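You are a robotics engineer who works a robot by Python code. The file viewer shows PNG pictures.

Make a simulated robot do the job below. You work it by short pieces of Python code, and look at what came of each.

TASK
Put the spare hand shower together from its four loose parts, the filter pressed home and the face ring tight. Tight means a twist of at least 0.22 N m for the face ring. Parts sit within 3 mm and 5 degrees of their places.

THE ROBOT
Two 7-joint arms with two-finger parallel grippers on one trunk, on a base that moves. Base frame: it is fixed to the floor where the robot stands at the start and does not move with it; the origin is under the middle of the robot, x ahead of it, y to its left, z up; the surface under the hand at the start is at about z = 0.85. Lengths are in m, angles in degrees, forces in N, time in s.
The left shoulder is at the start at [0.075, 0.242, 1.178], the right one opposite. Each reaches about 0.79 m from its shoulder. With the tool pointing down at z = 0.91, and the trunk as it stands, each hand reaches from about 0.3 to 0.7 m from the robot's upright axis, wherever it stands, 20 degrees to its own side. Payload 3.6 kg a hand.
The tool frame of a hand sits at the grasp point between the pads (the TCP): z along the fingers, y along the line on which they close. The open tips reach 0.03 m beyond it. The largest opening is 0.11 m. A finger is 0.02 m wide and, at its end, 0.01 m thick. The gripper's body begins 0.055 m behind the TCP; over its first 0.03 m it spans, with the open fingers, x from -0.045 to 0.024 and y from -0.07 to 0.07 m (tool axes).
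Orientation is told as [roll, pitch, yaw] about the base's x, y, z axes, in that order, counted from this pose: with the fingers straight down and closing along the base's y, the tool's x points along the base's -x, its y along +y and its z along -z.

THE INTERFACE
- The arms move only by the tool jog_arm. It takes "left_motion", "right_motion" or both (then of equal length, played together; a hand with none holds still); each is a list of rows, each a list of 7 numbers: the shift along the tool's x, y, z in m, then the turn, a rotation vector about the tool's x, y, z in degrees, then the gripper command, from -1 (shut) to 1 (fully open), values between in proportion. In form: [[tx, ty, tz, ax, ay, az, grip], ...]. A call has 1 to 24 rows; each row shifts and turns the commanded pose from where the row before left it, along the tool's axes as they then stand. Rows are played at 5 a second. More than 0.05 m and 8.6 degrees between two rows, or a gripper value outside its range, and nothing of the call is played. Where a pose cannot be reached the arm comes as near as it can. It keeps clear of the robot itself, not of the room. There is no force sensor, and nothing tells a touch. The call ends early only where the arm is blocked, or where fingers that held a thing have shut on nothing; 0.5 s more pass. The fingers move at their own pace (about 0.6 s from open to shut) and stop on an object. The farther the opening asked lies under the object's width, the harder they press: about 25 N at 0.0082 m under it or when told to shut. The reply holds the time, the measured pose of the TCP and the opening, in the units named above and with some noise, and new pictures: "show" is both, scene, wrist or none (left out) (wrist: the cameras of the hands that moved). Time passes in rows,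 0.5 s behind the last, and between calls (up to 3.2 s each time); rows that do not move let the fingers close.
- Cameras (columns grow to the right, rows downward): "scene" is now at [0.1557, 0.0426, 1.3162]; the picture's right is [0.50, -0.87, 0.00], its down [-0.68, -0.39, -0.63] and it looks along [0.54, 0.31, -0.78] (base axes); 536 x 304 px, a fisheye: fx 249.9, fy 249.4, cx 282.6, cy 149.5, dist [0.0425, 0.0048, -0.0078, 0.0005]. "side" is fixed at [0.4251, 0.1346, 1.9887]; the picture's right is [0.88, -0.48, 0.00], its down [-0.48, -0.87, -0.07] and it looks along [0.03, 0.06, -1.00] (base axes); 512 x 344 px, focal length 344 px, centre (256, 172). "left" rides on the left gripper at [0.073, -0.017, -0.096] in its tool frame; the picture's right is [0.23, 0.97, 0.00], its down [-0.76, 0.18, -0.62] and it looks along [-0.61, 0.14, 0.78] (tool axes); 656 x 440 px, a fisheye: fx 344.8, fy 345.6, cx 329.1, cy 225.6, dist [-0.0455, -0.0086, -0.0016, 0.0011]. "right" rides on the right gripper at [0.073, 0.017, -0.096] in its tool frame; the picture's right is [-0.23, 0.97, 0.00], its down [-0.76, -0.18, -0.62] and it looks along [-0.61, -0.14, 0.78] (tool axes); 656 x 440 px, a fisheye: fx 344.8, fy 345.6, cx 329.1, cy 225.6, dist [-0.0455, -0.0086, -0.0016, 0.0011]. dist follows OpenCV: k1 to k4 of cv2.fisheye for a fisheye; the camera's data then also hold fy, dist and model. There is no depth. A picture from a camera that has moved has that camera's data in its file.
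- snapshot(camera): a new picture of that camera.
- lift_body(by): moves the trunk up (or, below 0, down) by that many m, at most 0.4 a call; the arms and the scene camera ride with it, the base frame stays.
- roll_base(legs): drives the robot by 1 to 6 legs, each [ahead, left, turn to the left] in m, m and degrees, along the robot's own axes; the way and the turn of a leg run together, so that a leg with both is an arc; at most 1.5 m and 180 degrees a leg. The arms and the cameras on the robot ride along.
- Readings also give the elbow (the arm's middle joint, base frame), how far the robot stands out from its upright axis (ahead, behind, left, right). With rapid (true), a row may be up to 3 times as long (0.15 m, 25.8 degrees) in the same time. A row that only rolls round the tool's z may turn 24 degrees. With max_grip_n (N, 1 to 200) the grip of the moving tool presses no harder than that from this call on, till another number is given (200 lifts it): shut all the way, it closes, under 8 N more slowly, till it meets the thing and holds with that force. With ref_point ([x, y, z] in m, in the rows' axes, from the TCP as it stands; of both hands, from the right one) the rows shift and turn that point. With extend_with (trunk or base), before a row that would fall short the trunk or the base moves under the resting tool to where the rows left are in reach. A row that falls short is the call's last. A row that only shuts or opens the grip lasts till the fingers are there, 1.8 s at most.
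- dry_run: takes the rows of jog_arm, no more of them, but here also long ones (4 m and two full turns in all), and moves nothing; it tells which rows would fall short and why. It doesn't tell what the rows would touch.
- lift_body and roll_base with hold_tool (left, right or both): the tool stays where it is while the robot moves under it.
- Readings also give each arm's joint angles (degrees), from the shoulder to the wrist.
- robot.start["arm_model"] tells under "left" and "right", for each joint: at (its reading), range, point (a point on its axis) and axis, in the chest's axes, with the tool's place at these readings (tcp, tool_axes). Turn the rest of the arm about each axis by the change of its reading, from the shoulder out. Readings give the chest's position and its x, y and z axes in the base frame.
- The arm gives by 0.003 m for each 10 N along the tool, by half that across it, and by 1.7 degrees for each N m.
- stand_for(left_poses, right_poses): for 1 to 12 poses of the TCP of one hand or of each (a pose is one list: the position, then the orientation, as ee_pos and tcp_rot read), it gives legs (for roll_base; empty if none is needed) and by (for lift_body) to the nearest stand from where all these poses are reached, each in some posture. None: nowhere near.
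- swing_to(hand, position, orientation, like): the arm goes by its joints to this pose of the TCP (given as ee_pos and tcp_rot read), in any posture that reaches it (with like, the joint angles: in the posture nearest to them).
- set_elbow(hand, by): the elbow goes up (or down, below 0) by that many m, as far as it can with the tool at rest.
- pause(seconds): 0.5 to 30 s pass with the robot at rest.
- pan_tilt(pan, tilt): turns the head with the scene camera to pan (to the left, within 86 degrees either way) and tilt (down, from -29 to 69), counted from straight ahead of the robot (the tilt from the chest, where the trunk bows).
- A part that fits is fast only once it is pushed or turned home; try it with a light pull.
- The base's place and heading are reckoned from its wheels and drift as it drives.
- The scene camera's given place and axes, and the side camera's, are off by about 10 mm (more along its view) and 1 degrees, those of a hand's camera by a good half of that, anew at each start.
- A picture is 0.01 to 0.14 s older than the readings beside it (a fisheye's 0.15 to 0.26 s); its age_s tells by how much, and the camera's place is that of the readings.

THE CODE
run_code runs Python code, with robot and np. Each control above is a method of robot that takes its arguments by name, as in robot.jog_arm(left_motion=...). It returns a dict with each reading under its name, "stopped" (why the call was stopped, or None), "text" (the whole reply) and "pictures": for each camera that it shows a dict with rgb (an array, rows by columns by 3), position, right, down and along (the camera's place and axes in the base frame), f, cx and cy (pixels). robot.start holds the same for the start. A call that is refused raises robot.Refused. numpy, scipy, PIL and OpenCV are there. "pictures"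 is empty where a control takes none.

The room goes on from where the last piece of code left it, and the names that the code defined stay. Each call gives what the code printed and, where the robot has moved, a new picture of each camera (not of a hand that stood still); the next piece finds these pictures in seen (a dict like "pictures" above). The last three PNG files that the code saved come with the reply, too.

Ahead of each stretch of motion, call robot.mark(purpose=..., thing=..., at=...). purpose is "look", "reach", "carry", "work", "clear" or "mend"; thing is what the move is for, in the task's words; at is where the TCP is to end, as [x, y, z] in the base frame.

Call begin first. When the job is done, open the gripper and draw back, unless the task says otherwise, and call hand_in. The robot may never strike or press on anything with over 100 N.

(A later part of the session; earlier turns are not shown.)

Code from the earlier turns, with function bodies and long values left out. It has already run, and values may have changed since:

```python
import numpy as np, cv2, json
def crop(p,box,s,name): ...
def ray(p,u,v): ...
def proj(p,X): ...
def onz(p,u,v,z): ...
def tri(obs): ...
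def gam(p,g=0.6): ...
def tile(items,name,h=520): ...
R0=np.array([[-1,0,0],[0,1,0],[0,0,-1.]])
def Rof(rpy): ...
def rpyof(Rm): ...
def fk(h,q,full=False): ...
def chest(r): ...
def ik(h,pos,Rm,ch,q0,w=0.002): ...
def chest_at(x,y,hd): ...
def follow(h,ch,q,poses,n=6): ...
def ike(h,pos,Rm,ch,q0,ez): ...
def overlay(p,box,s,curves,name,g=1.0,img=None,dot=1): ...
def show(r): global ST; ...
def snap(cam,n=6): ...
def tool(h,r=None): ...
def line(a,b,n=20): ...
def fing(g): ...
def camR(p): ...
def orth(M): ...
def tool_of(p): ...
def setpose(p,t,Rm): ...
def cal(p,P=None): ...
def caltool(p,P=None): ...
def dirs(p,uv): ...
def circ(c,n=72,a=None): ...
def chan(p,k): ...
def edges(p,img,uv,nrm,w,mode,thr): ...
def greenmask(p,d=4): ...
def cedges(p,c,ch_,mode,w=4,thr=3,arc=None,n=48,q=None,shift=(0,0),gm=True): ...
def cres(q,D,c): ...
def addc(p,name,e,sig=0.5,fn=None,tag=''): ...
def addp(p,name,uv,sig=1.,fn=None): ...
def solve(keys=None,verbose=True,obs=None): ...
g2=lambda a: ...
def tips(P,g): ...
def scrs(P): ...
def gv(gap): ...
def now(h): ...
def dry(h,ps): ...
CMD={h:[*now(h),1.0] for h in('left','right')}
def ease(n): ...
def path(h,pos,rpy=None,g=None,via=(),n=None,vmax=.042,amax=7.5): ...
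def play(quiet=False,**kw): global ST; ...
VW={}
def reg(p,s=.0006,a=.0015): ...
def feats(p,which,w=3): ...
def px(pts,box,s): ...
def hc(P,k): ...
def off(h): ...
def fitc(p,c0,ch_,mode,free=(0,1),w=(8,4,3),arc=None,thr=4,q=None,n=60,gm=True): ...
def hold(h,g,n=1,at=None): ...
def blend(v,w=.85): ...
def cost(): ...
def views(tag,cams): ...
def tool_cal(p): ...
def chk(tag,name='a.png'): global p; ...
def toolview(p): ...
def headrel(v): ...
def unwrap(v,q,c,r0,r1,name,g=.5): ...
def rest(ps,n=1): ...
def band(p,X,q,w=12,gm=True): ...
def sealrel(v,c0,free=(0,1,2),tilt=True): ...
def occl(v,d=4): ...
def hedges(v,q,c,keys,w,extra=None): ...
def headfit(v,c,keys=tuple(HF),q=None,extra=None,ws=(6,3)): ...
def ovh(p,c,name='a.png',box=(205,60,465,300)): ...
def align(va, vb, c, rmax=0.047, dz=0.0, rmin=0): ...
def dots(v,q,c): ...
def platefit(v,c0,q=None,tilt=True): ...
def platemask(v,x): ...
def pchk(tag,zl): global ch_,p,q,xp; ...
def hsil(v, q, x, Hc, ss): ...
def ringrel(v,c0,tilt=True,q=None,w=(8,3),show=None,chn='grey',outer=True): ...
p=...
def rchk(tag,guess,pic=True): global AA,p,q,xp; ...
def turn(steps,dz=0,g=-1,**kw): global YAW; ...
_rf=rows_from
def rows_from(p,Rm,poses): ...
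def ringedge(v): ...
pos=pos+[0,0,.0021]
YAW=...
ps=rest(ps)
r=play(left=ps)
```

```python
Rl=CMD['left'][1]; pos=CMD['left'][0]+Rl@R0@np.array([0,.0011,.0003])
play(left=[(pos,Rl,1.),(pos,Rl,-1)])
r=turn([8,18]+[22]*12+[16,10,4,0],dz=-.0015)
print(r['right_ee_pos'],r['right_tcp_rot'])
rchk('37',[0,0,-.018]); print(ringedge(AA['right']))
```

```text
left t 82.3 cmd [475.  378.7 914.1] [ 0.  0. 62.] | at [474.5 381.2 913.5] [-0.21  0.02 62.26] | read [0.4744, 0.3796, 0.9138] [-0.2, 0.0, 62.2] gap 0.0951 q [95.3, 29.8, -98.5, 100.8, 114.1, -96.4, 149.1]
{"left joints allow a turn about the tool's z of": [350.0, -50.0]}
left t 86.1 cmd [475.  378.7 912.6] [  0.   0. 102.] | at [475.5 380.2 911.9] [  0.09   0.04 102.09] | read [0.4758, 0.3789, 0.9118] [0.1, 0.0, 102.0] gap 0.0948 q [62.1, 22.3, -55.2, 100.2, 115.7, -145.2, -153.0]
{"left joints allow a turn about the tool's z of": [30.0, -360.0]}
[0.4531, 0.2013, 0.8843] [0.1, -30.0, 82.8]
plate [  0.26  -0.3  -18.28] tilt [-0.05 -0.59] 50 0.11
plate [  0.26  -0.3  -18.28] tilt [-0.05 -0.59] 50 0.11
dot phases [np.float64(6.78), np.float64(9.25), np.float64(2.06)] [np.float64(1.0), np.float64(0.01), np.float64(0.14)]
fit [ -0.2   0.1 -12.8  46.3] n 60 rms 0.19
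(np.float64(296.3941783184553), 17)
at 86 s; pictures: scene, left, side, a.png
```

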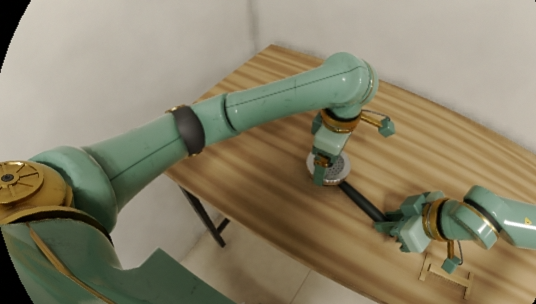

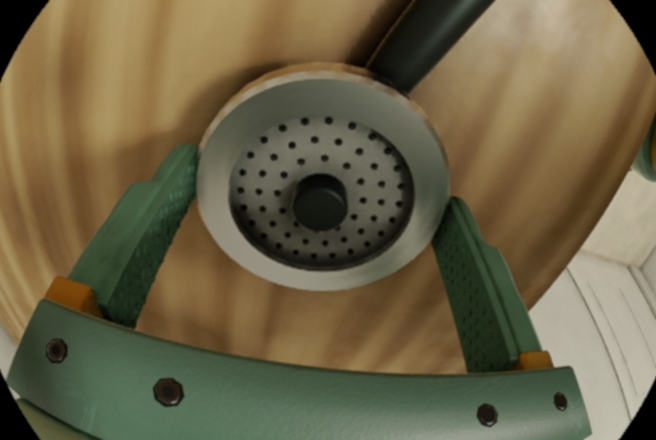

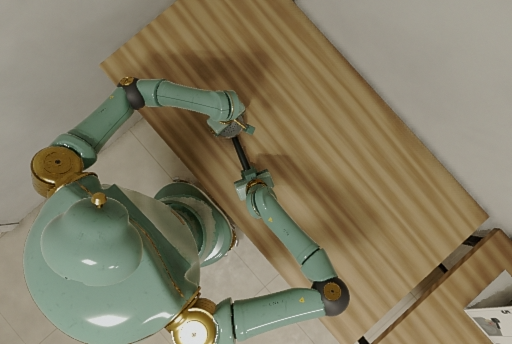

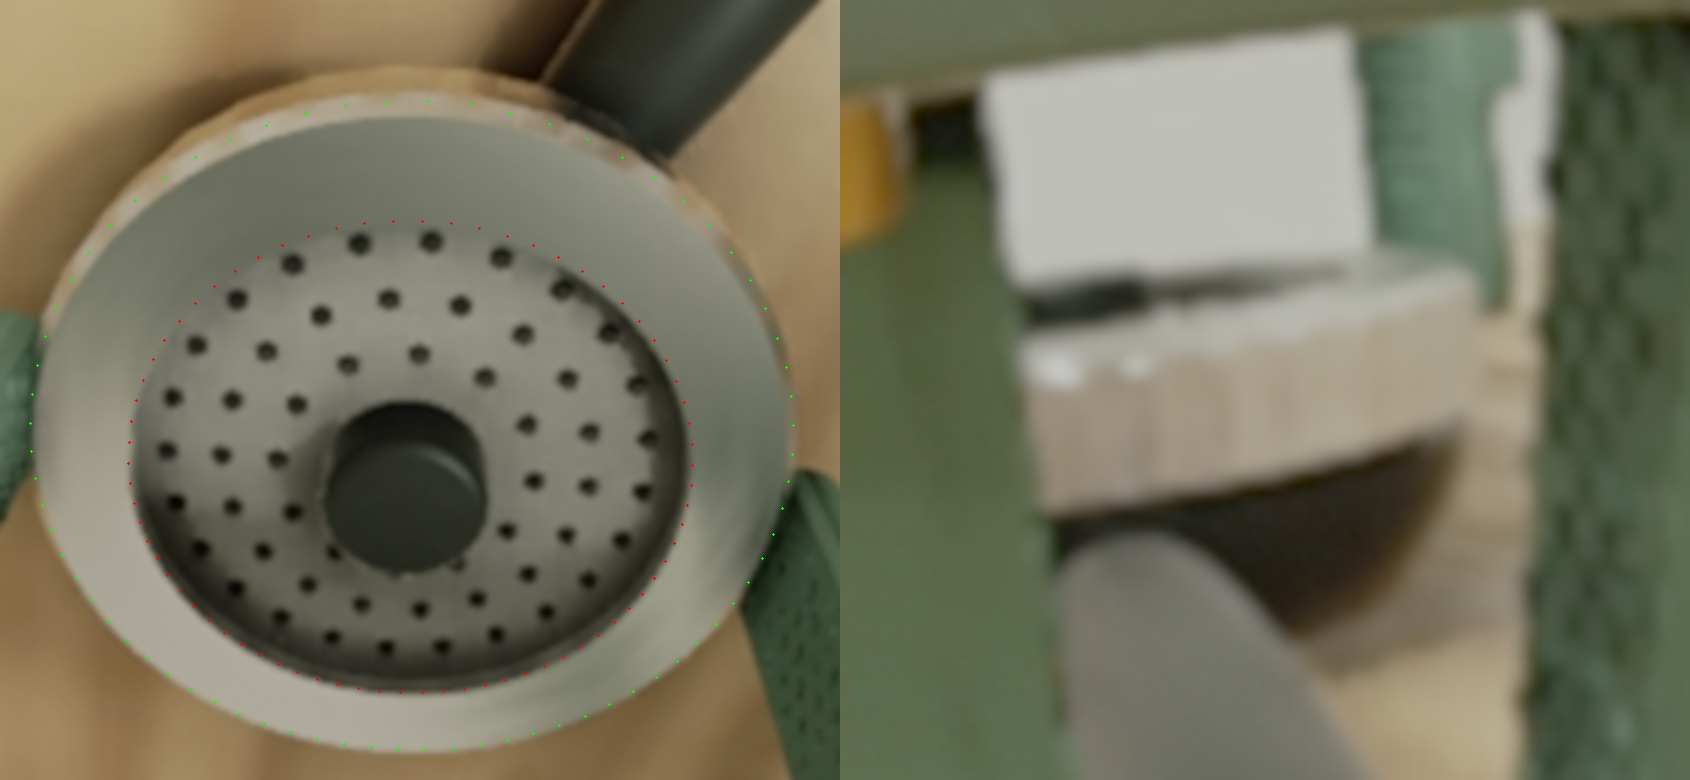

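```python
robot.mark(purpose='work',thing='face ring',at=[.475,.379,.912])
pos=CMD['left'][0]; ps=[(pos,CMD['left'][1],1.)]
for a in [8,18]+[23]*12+[12,6]: YAW+=a; ps.append((pos,Rof([0,0,YAW]),1.))
ps=rest(ps); print(YAW,len(ps))
r=play(left=ps)
rchk('38',[0,0,-.018],pic=False); print(ringedge(AA['right']))
crop(gam(p,.6),(225,200,425,300),7,'a.png');
```

```text
62.0 18
left t 90.3 cmd [475.  378.7 912.6] [ 0.  0. 62.] | at [476.1 379.4 912. ] [ 0.23  0.08 62.  ] | read [0.4754, 0.3784, 0.9119] [0.3, 0.2, 62.0] gap 0.1097 q [94.7, 29.4, -98.1, 100.3, 114.2, -97.0, 149.0]
{"left joints allow a turn about the tool's z of": [350.0, -50.0]}
plate [  0.51   0.25 -17.52] tilt [-0.01 -0.31] 49 0.12
plate [  0.51   0.25 -17.52] tilt [-0.01 -0.31] 49 0.12
dot phases [np.float64(-11.85), np.float64(-7.76), np.float64(-3.16)] [np.float64(1.0), np.float64(0.01), np.float64(0.19)]
fit [ -0.2    0.1  -11.93  46.3 ] n 60 rms 0.24
(np.float64(296.398819140891), 17)
at 90 s; pictures: scene, left, side, a.png
```

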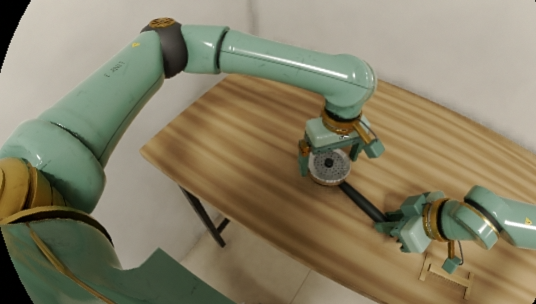

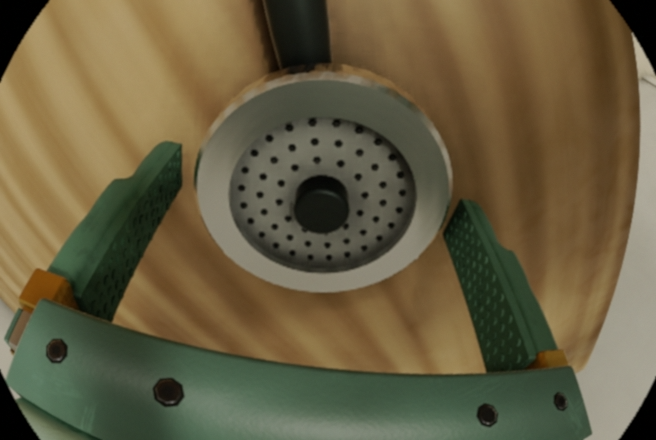

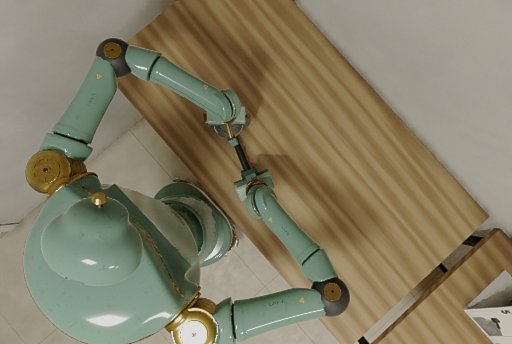

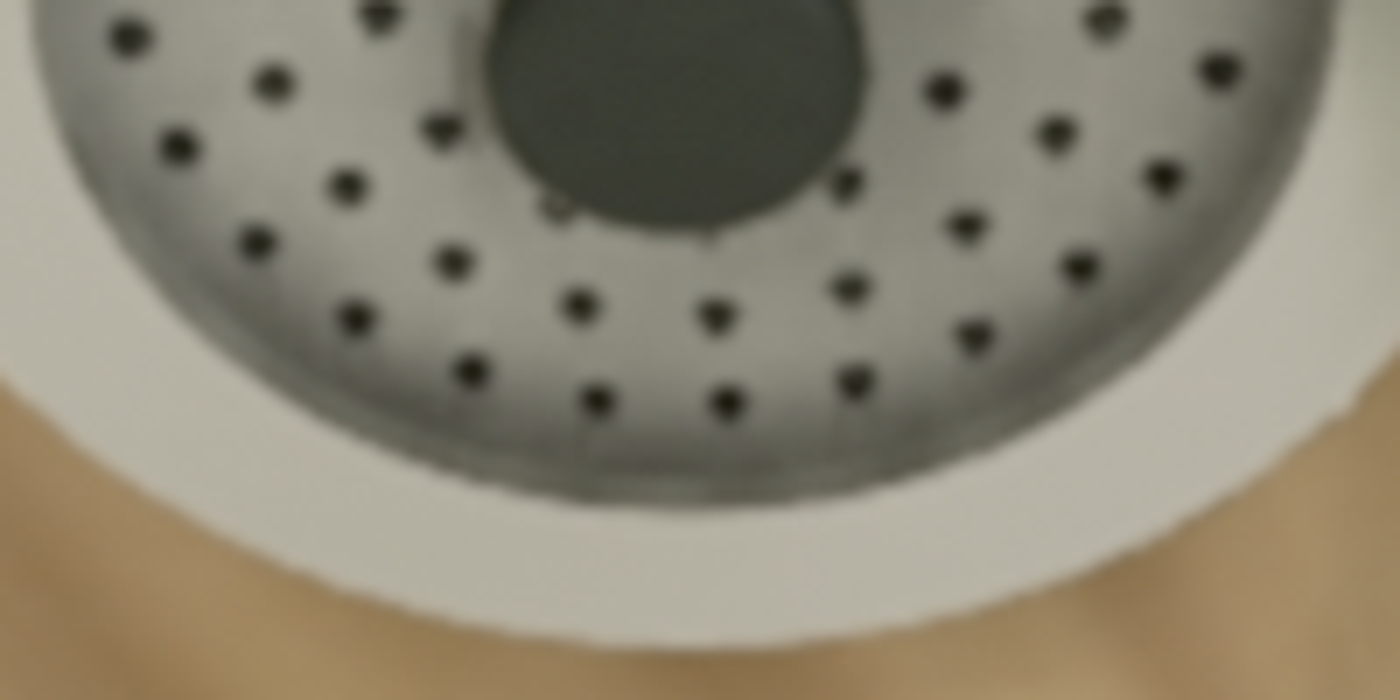

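```python
play(left=hold('left',-1))
def tw(tag,steps,dz=0,**kw):
    r=turn(steps+[0,0],dz=dz,**kw)
    print('yaw lag',round((r['left_tcp_rot'][2]-YAW+180)%360-180,2),round((rpyof(now('left')[1])[2]-YAW+180)%360-180,2),'right',r['right_ee_pos'],r['right_tcp_rot'],r['right_finger_gap'],'free phase',round((-9.9-(YAW-60)+15)%30-15,2))
    rchk(tag,[0,0,-.0172]); print('edge',ringedge(AA['right']))
tw('39',[8,18,22,22,22,20,12,6],dz=-.0005)
```

```text
left t 91.7 cmd [475.  378.7 912.6] [ 0.  0. 62.] | at [476.  379.7 912. ] [ 0.32  0.11 61.97] | read [0.4753, 0.3787, 0.9118] [0.4, 0.2, 62.0] gap 0.0958 q [94.8, 29.4, -98.1, 100.2, 114.3, -97.0, 148.9]
{"left joints allow a turn about the tool's z of": [350.0, -50.0]}
left t 93.8 cmd [475.  378.7 912.1] [  0.   0. -68.] | at [476.6 377.2 912.3] [ -0.     0.12 -68.07] | read [0.4766, 0.3786, 0.9115] [0.1, 0.1, -68.1] gap 0.0957 q [82.0, 29.3, -82.1, 100.1, 112.3, -112.5, 24.2]
{"left joints allow a turn about the tool's z of": [220.0, -180.0]}
yaw lag -0.1 -0.07 right [0.4535, 0.2013, 0.8848] [0.1, -29.9, 82.8] 0.0242 free phase -1.9
plate [ -0.35   0.25 -17.57] tilt [ 0.01 -0.23] 49 0.1
plate [ -0.35   0.25 -17.57] tilt [ 0.01 -0.23] 49 0.1
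dot phases [np.float64(-1.9), np.float64(0.15), np.float64(6.99)] [np.float64(1.0), np.float64(0.01), np.float64(0.2)]
fit [ -0.2    0.1  -13.42  46.3 ] n 60 rms 0.16
edge (np.float64(295.4897957727323), 17)
at 94 s; pictures: scene, left, side, a.png
```

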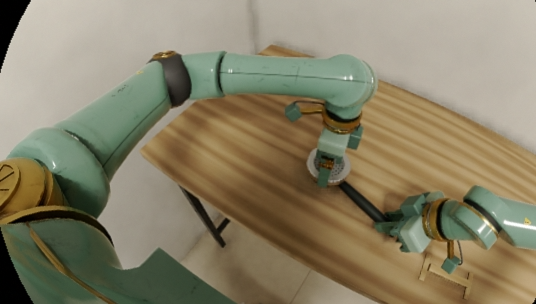

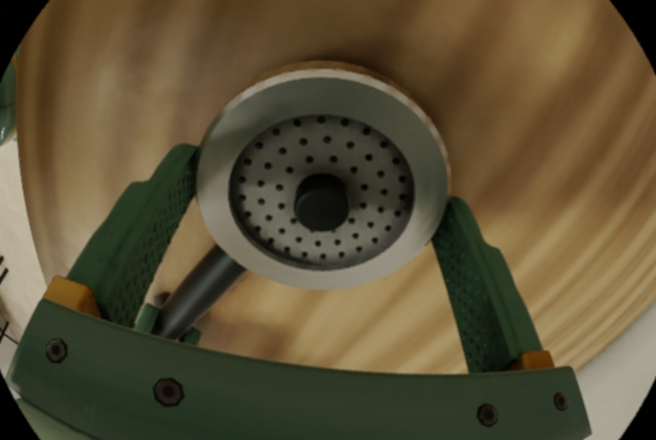

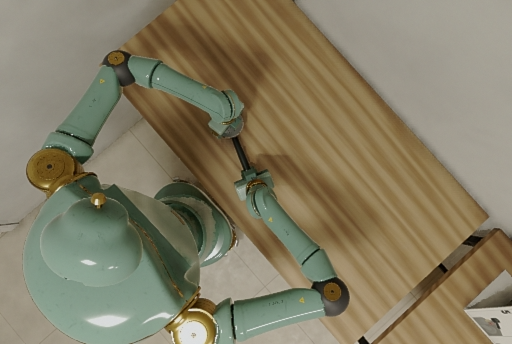

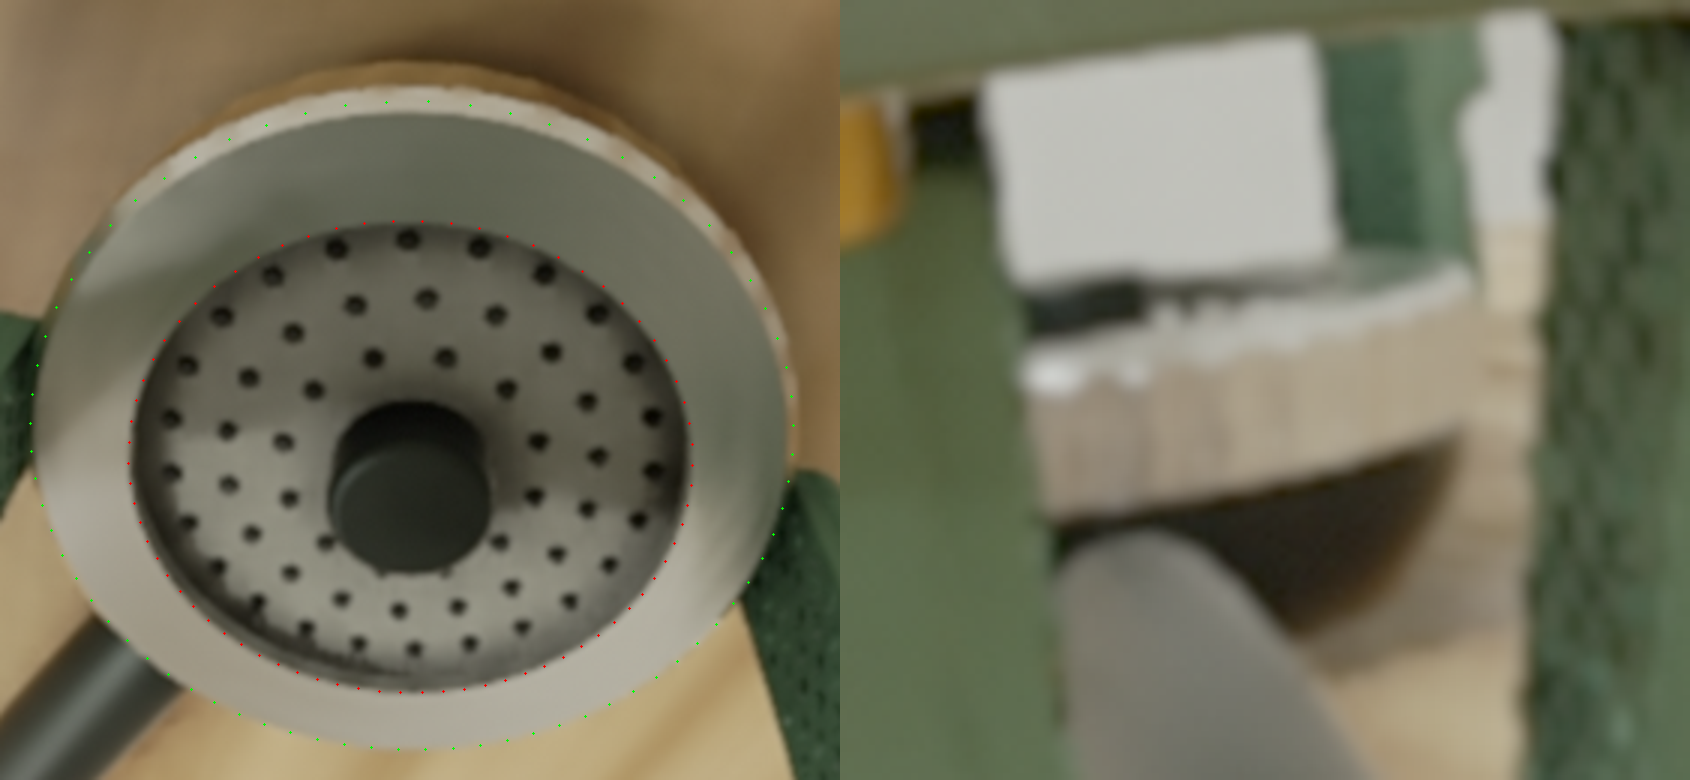

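```python
tw('40',[8,16,16,14,6],dz=-.0004)
```

```text
left t 95.3 cmd [475.  378.7 911.7] [   0.    0. -128.] | at [476.8 377.6 911.1] [   0.01   -0.15 -128.17] | read [0.4767, 0.3785, 0.9112] [0.0, 0.0, -128.3] gap 0.0957 q [76.4, 28.4, -74.6, 100.2, 112.4, -120.4, -33.2]
{"left joints allow a turn about the tool's z of": [160.0, -240.0]}
yaw lag -0.3 -0.17 right [0.4536, 0.2011, 0.8848] [0.2, -30.1, 82.6] 0.0242 free phase -1.9
plate [ -0.51   0.13 -17.38] tilt [-0.09 -0.33] 47 0.09
plate [ -0.51   0.13 -17.38] tilt [-0.09 -0.33] 47 0.09
dot phases [np.float64(-1.84), np.float64(0.43), np.float64(6.95)] [np.float64(1.0), np.float64(0.01), np.float64(0.2)]
fit [ -0.2    0.1  -13.28  46.3 ] n 60 rms 0.14
edge (np.float64(295.0233917244977), 17)
at 95 s; pictures: scene, left, side, a.png
```

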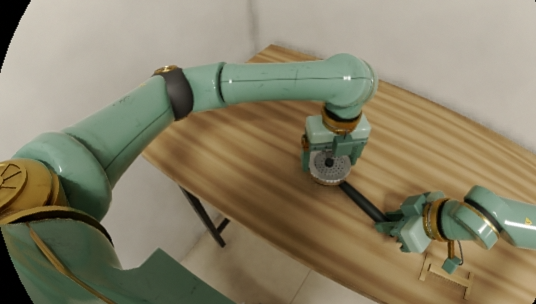

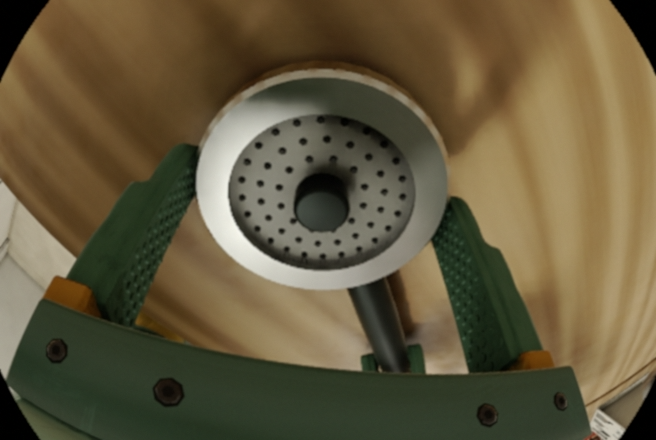

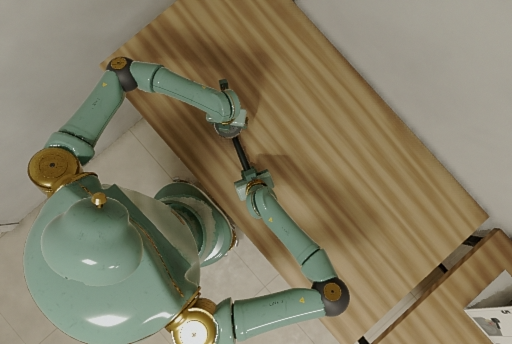

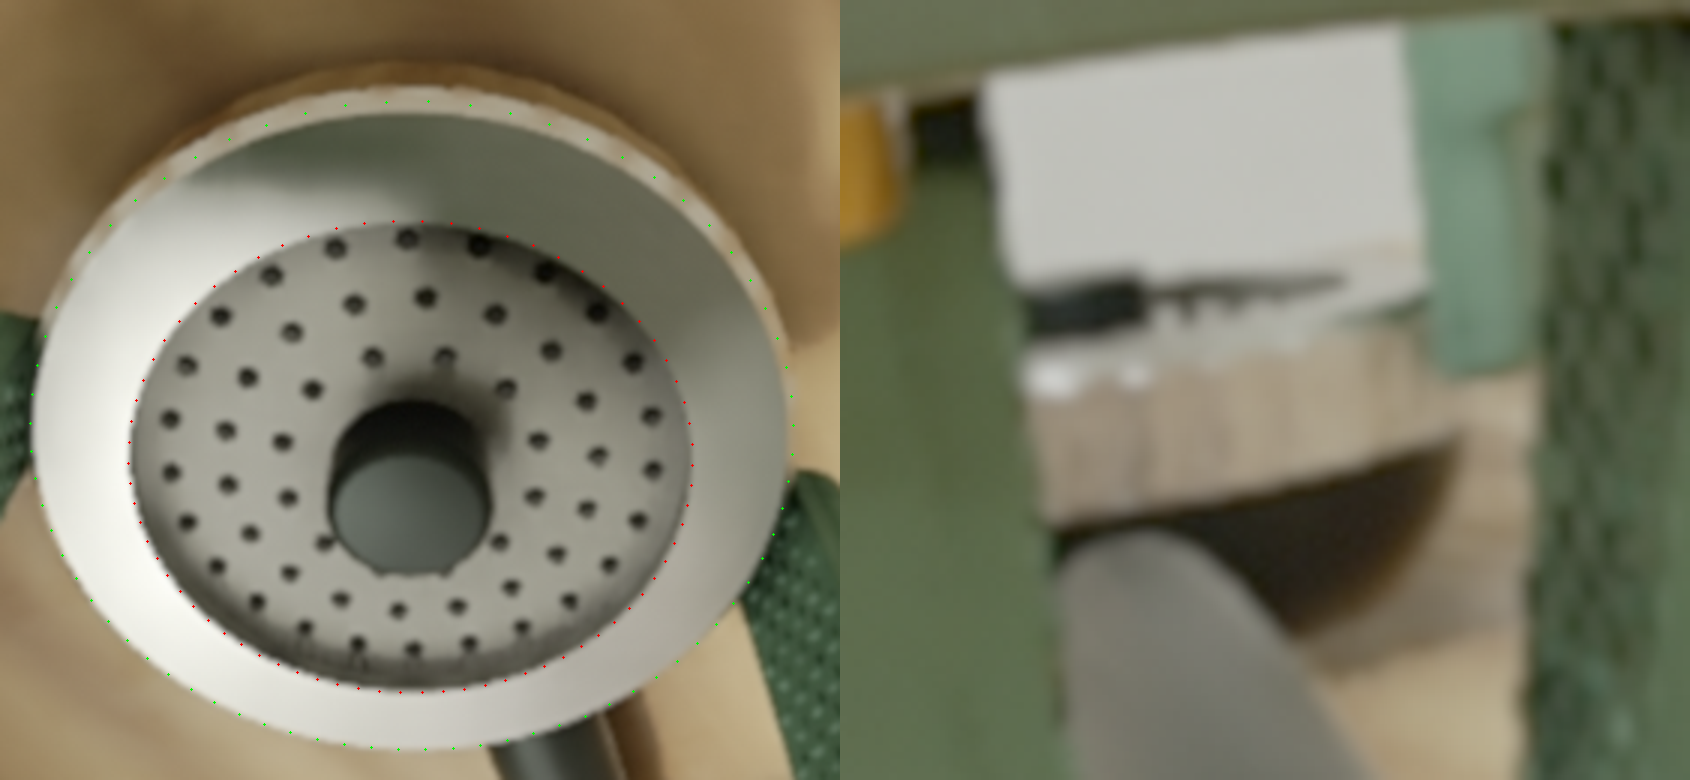

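```python
tw('41',[8,16,16,14,6],dz=-.0003)
```

```text
left t 96.8 cmd [475.  378.7 911.4] [  0.   0. 172.] | at [474.8 378.5 911.2] [  0.03  -0.14 172.12] | read [0.4761, 0.3788, 0.9106] [0.0, 0.0, 172.2] gap 0.0957 q [70.2, 26.5, -66.8, 100.1, 112.6, -129.2, -89.9]
{"left joints allow a turn about the tool's z of": [100.0, -300.0]}
yaw lag 0.2 0.12 right [0.4534, 0.201, 0.8848] [0.0, -30.0, 82.7] 0.0242 free phase -1.9
plate [ -0.39  -0.18 -17.06] tilt [ 0.25 -0.3 ] 45 0.12
plate [ -0.39  -0.18 -17.06] tilt [ 0.25 -0.3 ] 45 0.12
dot phases [np.float64(-2.17), np.float64(-6.56), np.float64(6.48)] [np.float64(1.0), np.float64(0.0), np.float64(0.23)]
fit [ -0.2    0.1  -13.33  46.3 ] n 60 rms 0.12
edge (np.float64(294.76211400329566), 17)
at 97 s; pictures: scene, left, side, a.png
```

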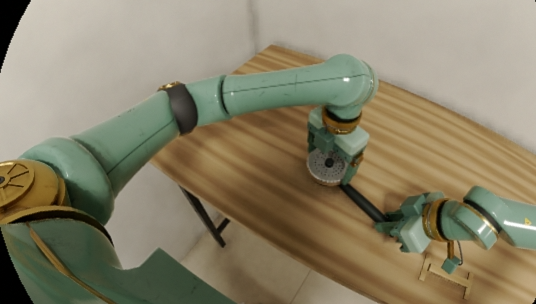

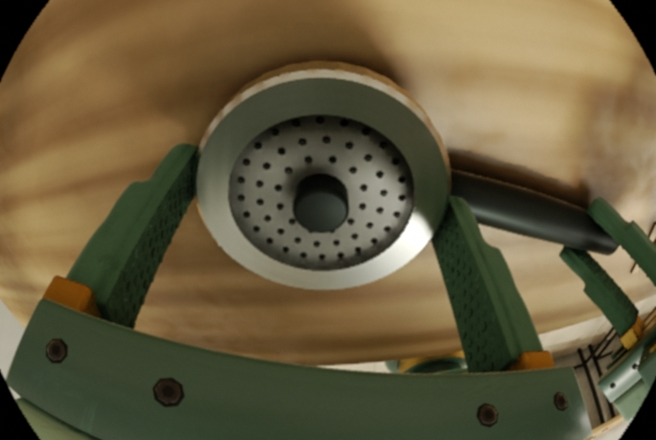

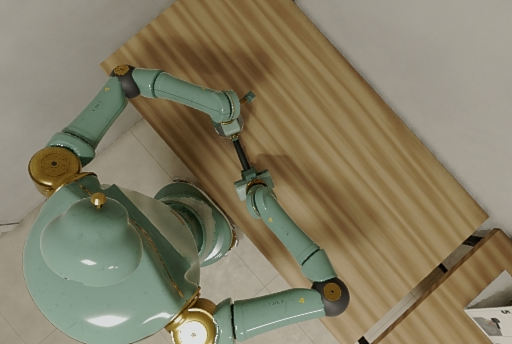

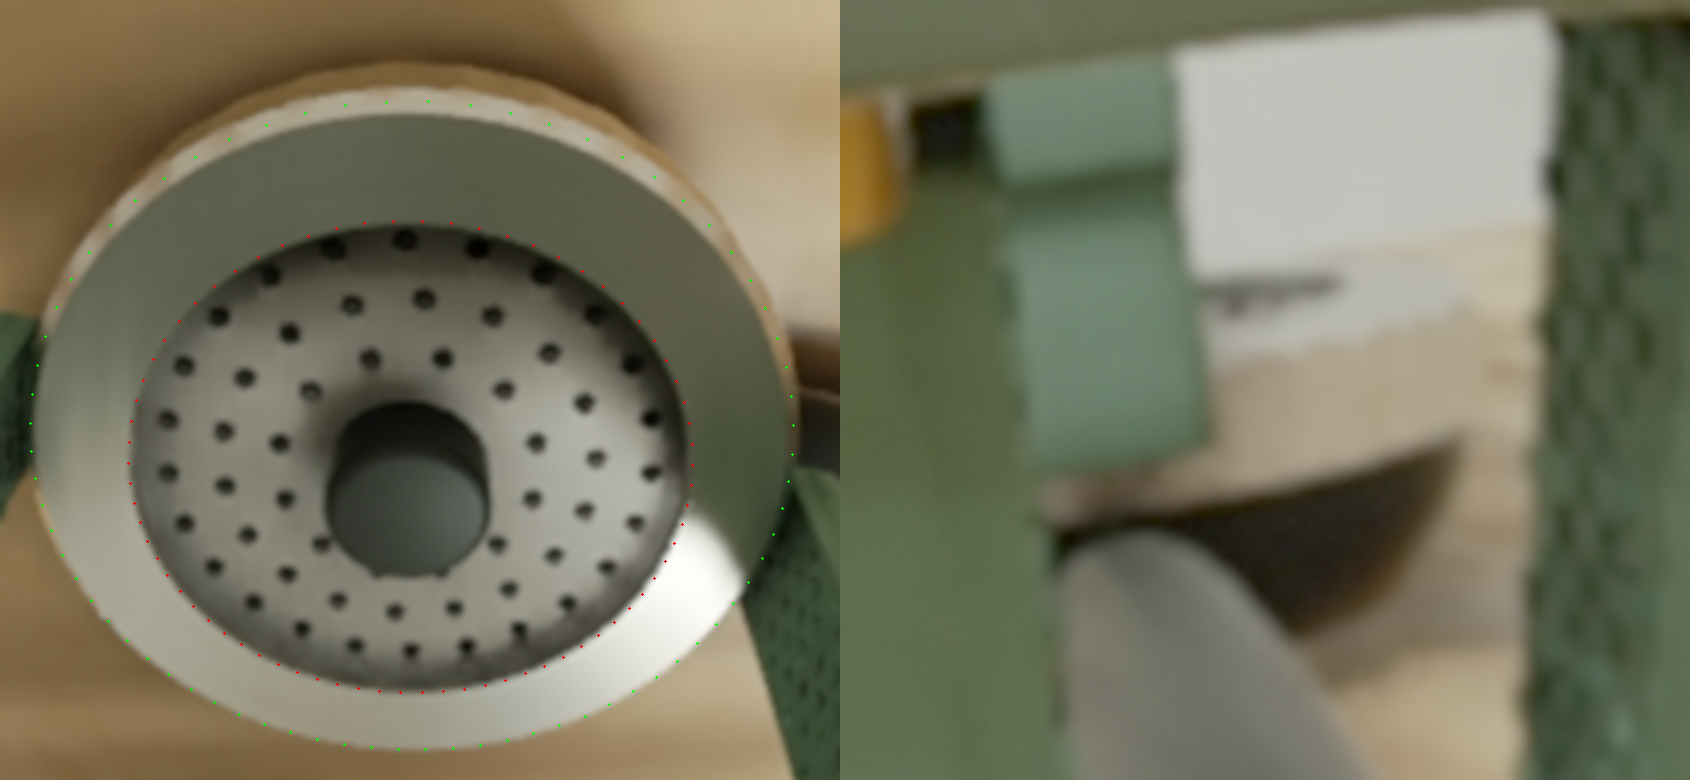

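```python
tw('42',[7,9,9,5])
```

```text
left t 98.1 cmd [475.  378.7 911.4] [  0.   0. 142.] | at [476.3 379.5 912.1] [  0.05  -0.23 141.88] | read [0.4763, 0.3791, 0.9104] [0.2, -0.3, 141.8] gap 0.0957 q [67.0, 25.0, -62.3, 99.9, 113.5, -135.1, -117.8]
{"left joints allow a turn about the tool's z of": [70.0, -330.0]}
yaw lag -0.2 -0.12 right [0.4535, 0.2012, 0.8848] [0.1, -30.0, 82.7] 0.0242 free phase -1.9
plate [ -0.28  -0.23 -16.87] tilt [ 0.05 -0.02] 49 0.12
plate [ -0.29  -0.23 -16.87] tilt [ 0.05 -0.02] 50 0.12
dot phases [np.float64(-2.11), np.float64(-1.37), np.float64(1.61)] [np.float64(1.0), np.float64(0.01), np.float64(0.16)]
fit [ -0.2    0.1  -13.43  46.3 ] n 60 rms 0.15
edge (np.float64(294.3334020191185), 17)
at 98 s; pictures: scene, left, side, a.png
```

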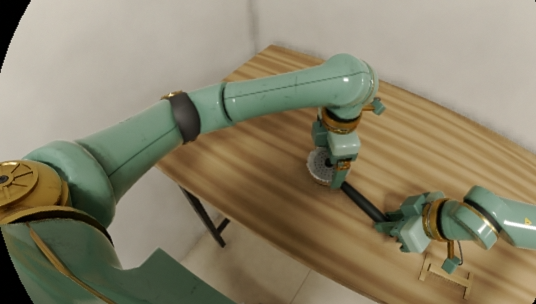

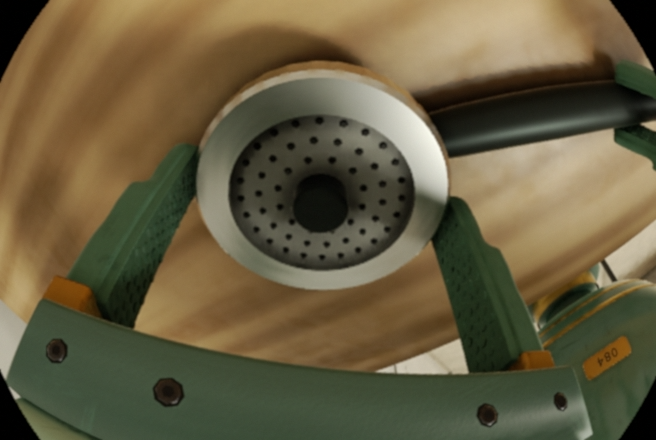

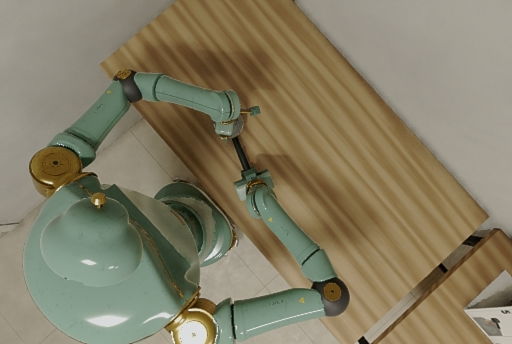

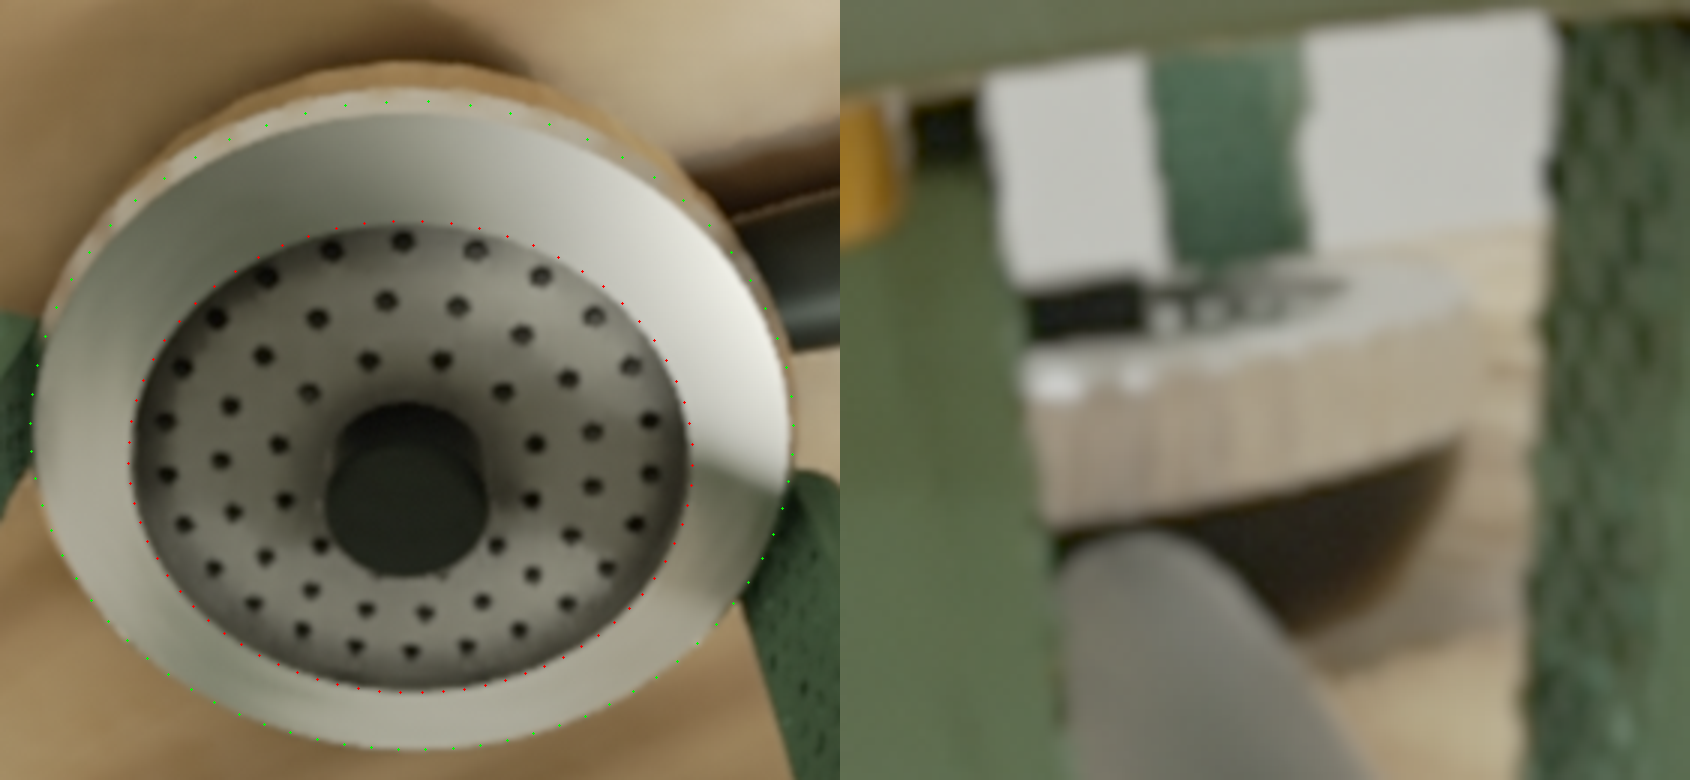

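```python
tw('43',[7,11,11,11,5],dz=-.0002)
```

```text
left t 99.6 cmd [475.  378.7 911.2] [ 0.  0. 97.] | at [476.  380.7 910.6] [-0.01 -0.05 96.94] | read [0.4756, 0.379, 0.9102] [0.1, 0.0, 97.0] gap 0.0957 q [61.7, 22.3, -55.1, 100.3, 115.2, -144.9, -158.3]
{"left joints allow a turn about the tool's z of": [20.0, -350.0]}
yaw lag 0.0 -0.06 right [0.4532, 0.201, 0.8848] [0.0, -29.9, 82.9] 0.0242 free phase 13.1
plate [  0.02  -0.26 -16.75] tilt [-0.09 -0.61] 52 0.13
plate [  0.02  -0.26 -16.75] tilt [-0.09 -0.61] 52 0.13
dot phases [np.float64(12.94), np.float64(-6.81), np.float64(7.12)] [np.float64(1.0), np.float64(0.01), np.float64(0.06)]
fit [ -0.2   0.1 -13.3  46.3] n 60 rms 0.14
edge (np.float64(294.0459015333946), 17)
at 100 s; pictures: scene, left, side, a.png
```

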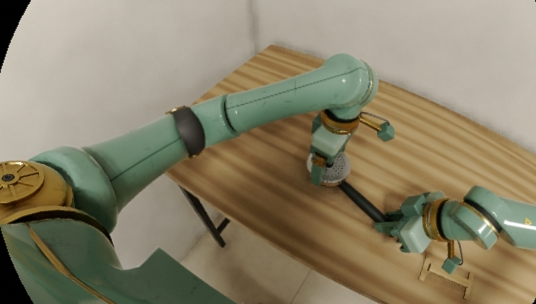

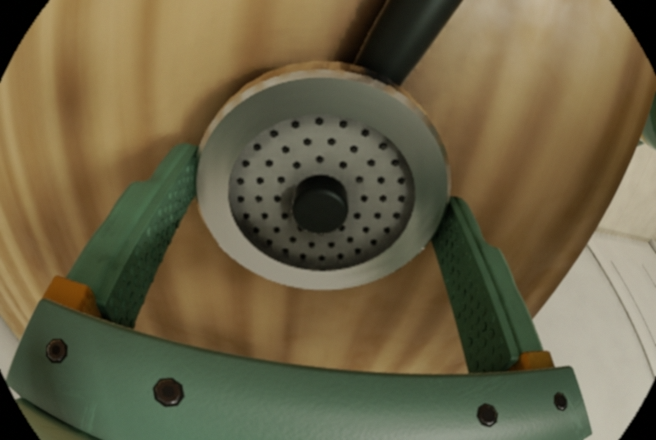

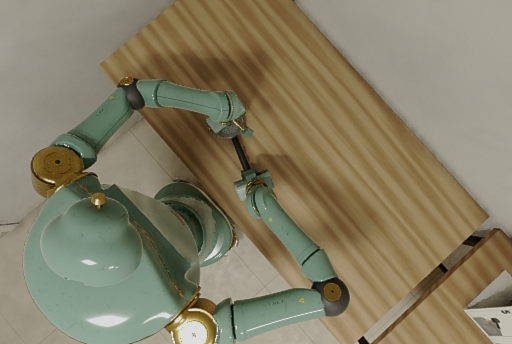

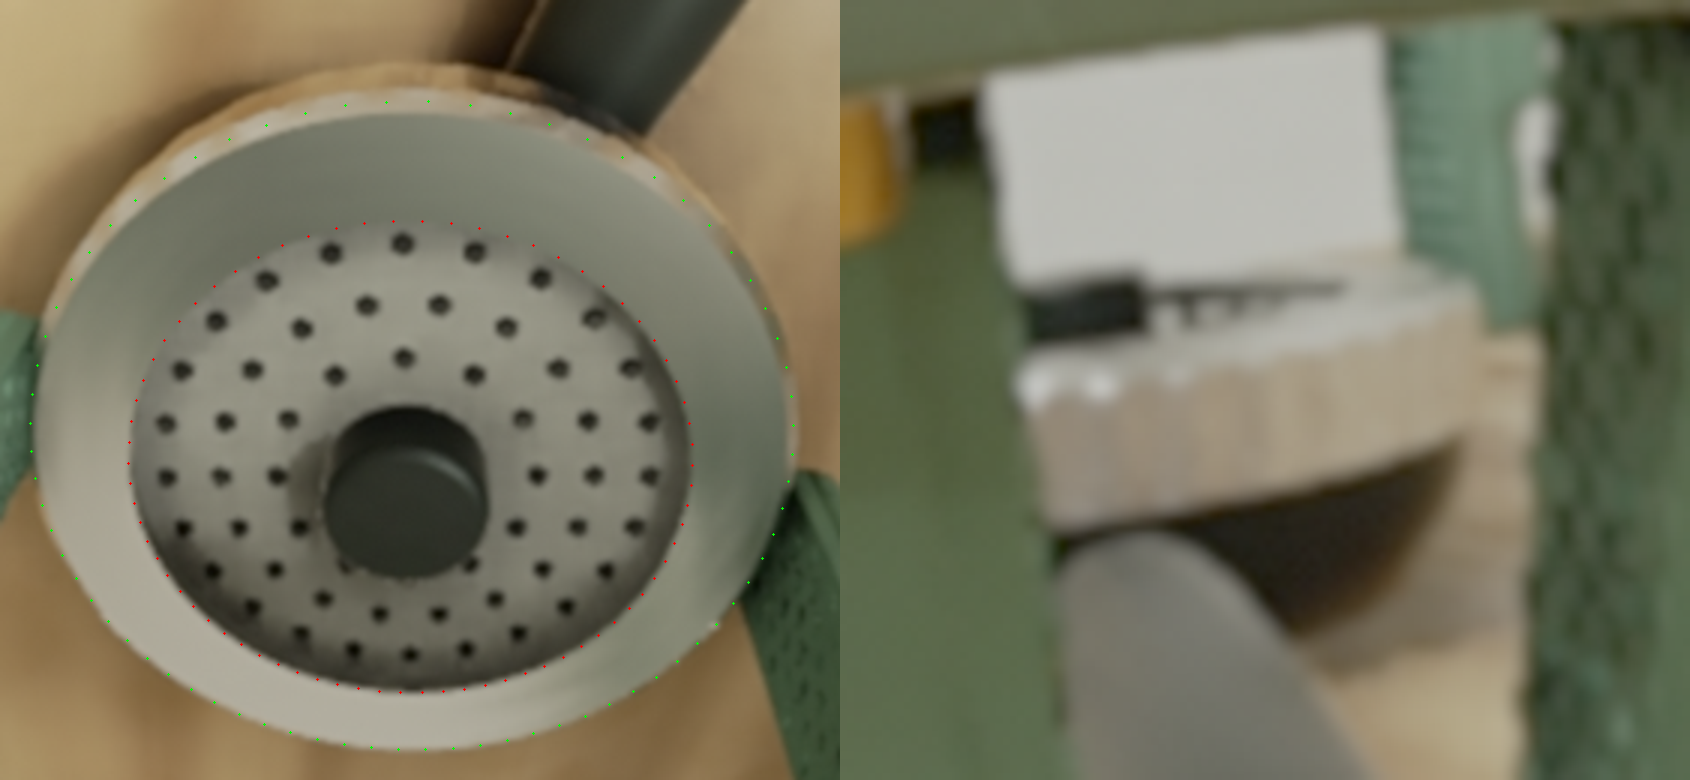

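```python
robot.mark(purpose='work',thing='face ring',at=[.475,.379,.911])
pos=CMD['left'][0]; ps=[(pos,CMD['left'][1],1.)]
for a in [8,18]+[23]*8+[14,6]: YAW+=a; ps.append((pos,Rof([0,0,YAW]),1.))
ps=rest(ps); ps.append((pos,ps[-1][1],-1)); print(YAW,len(ps))
r=play(left=ps)
rchk('44',[0,0,-.017],pic=False); print(ringedge(AA['right']),round((-9.9-(YAW-60)+15)%30-15,2))
tw('45',[7,11,11,11,5],dz=-.0002)
```

```text
-33.0 15
left t 104.2 cmd [475.  378.7 911.2] [  0.   0. -33.] | at [476.1 379.9 910.5] [ -0.11   0.2  -33.03] | read [0.4753, 0.3798, 0.9111] [-0.2, 0.2, -33.0] gap 0.0957 q [85.3, 29.8, -86.6, 100.2, 112.6, -107.9, 57.5]
{"left joints allow a turn about the tool's z of": [250.0, -120.0]}
plate [  0.29   0.18 -16.5 ] tilt [ 0.55 -0.4 ] 52 0.13
plate [  0.29   0.18 -16.5 ] tilt [ 0.55 -0.4 ] 52 0.13
dot phases [np.float64(-6.96), np.float64(-1.32), np.float64(-3.46)] [np.float64(1.0), np.float64(0.01), np.float64(0.04)]
fit [ -0.2    0.1  -12.92  46.3 ] n 60 rms 0.19
(np.float64(294.07085332403005), 17) -6.9
left t 105.7 cmd [475.  378.7 911. ] [  0.   0. -78.] | at [474.9 378.8 910.3] [ -0.17  -0.16 -78.18] | read [0.4756, 0.3799, 0.9109] [0.0, -0.3, -78.1] gap 0.0957 q [80.3, 29.4, -80.1, 100.2, 112.1, -114.1, 14.4]
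{"left joints allow a turn about the tool's z of": [210.0, -190.0]}
yaw lag -0.1 -0.18 right [0.4534, 0.2013, 0.8848] [0.0, -30.0, 82.9] 0.0242 free phase 8.1
plate [  0.18   0.24 -16.46] tilt [ 0.32 -0.29] 49 0.15
plate [  0.18   0.24 -16.46] tilt [ 0.32 -0.29] 49 0.15
dot phases [np.float64(7.94), np.float64(-4.42), np.float64(2.14)] [np.float64(1.0), np.float64(0.01), np.float64(0.12)]
fit [ -0.2   0.1 -13.2  46.3] n 58 rms 0.18
edge (np.float64(293.7416224059591), 17)
at 106 s; pictures: scene, left, side, a.png
```

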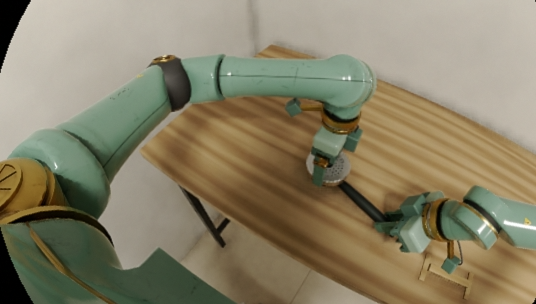

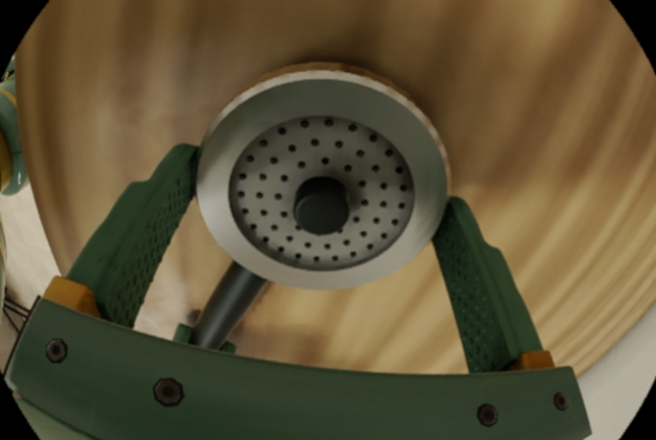

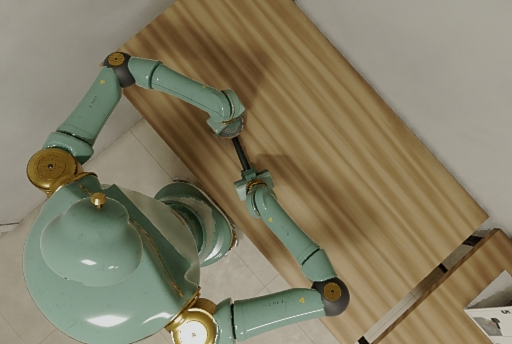

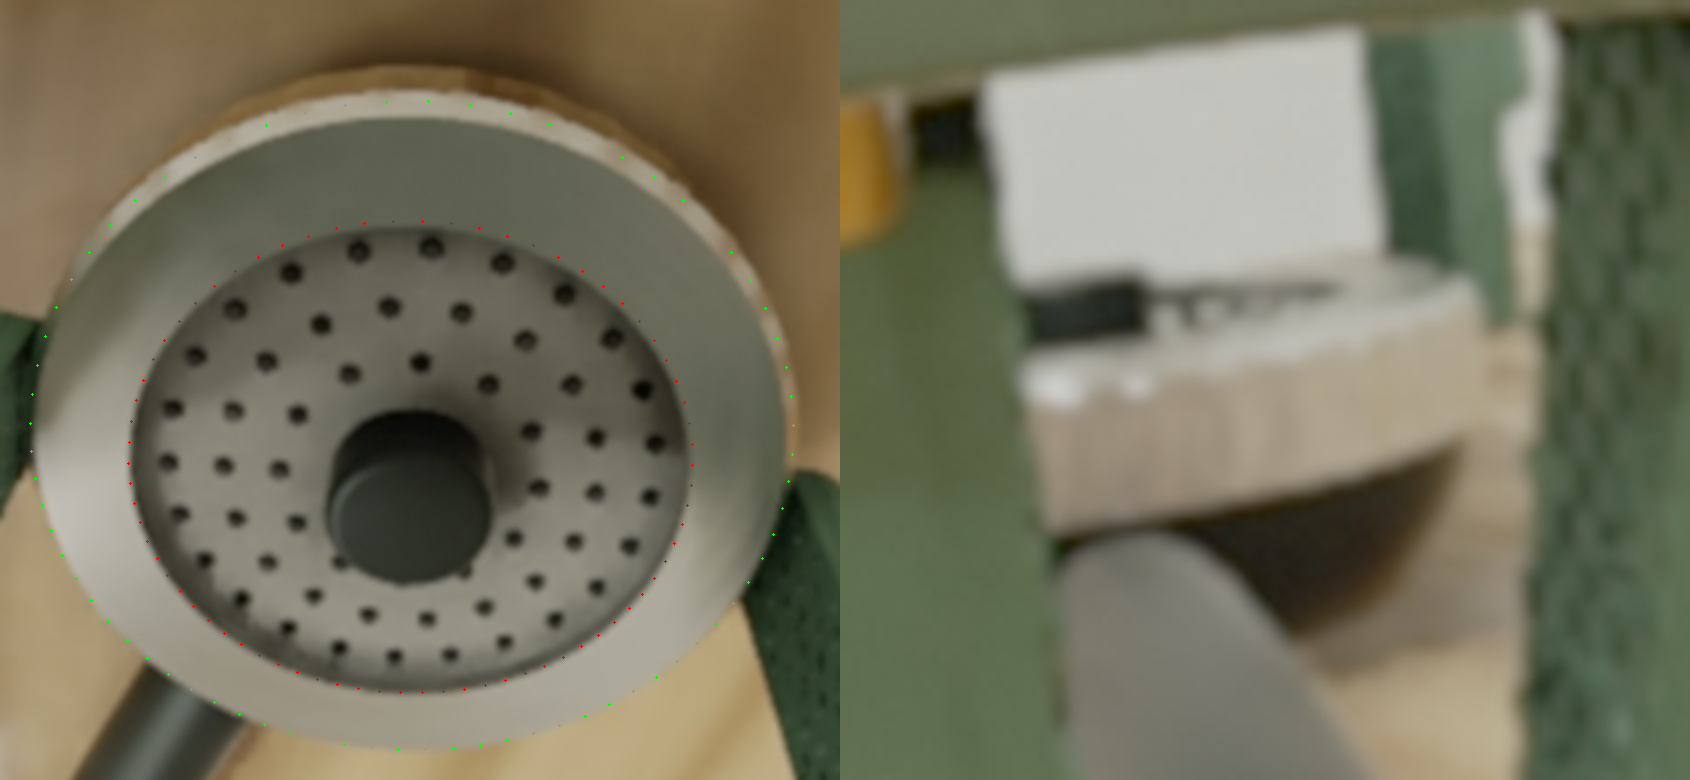

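```python
tw('46',[7,11,11,11,5],dz=-.0002)
```

```text
left t 107.2 cmd [475.  378.7 910.8] [   0.    0. -123.] | at [475.9 377.5 910.4] [  -0.16   -0.18 -122.89] | read [0.4756, 0.3793, 0.9111] [-0.2, -0.1, -123.0] gap 0.0957 q [76.8, 28.5, -75.5, 99.9, 112.2, -119.3, -28.7]
{"left joints allow a turn about the tool's z of": [160.0, -210.0]}
yaw lag 0.0 0.11 right [0.4535, 0.2014, 0.8848] [0.0, -30.0, 82.9] 0.0242 free phase -6.9
plate [  0.02   0.15 -16.23] tilt [ 0.14 -0.24] 49 0.09
plate [  0.02   0.15 -16.23] tilt [ 0.14 -0.24] 49 0.09
dot phases [np.float64(-7.09), np.float64(-4.75), np.float64(1.99)] [np.float64(1.0), np.float64(0.01), np.float64(0.14)]
fit [ -0.2    0.1  -12.93  46.3 ] n 60 rms 0.16
edge (np.float64(293.46914072371965), 17)
at 107 s; pictures: scene, left, side, a.png
```

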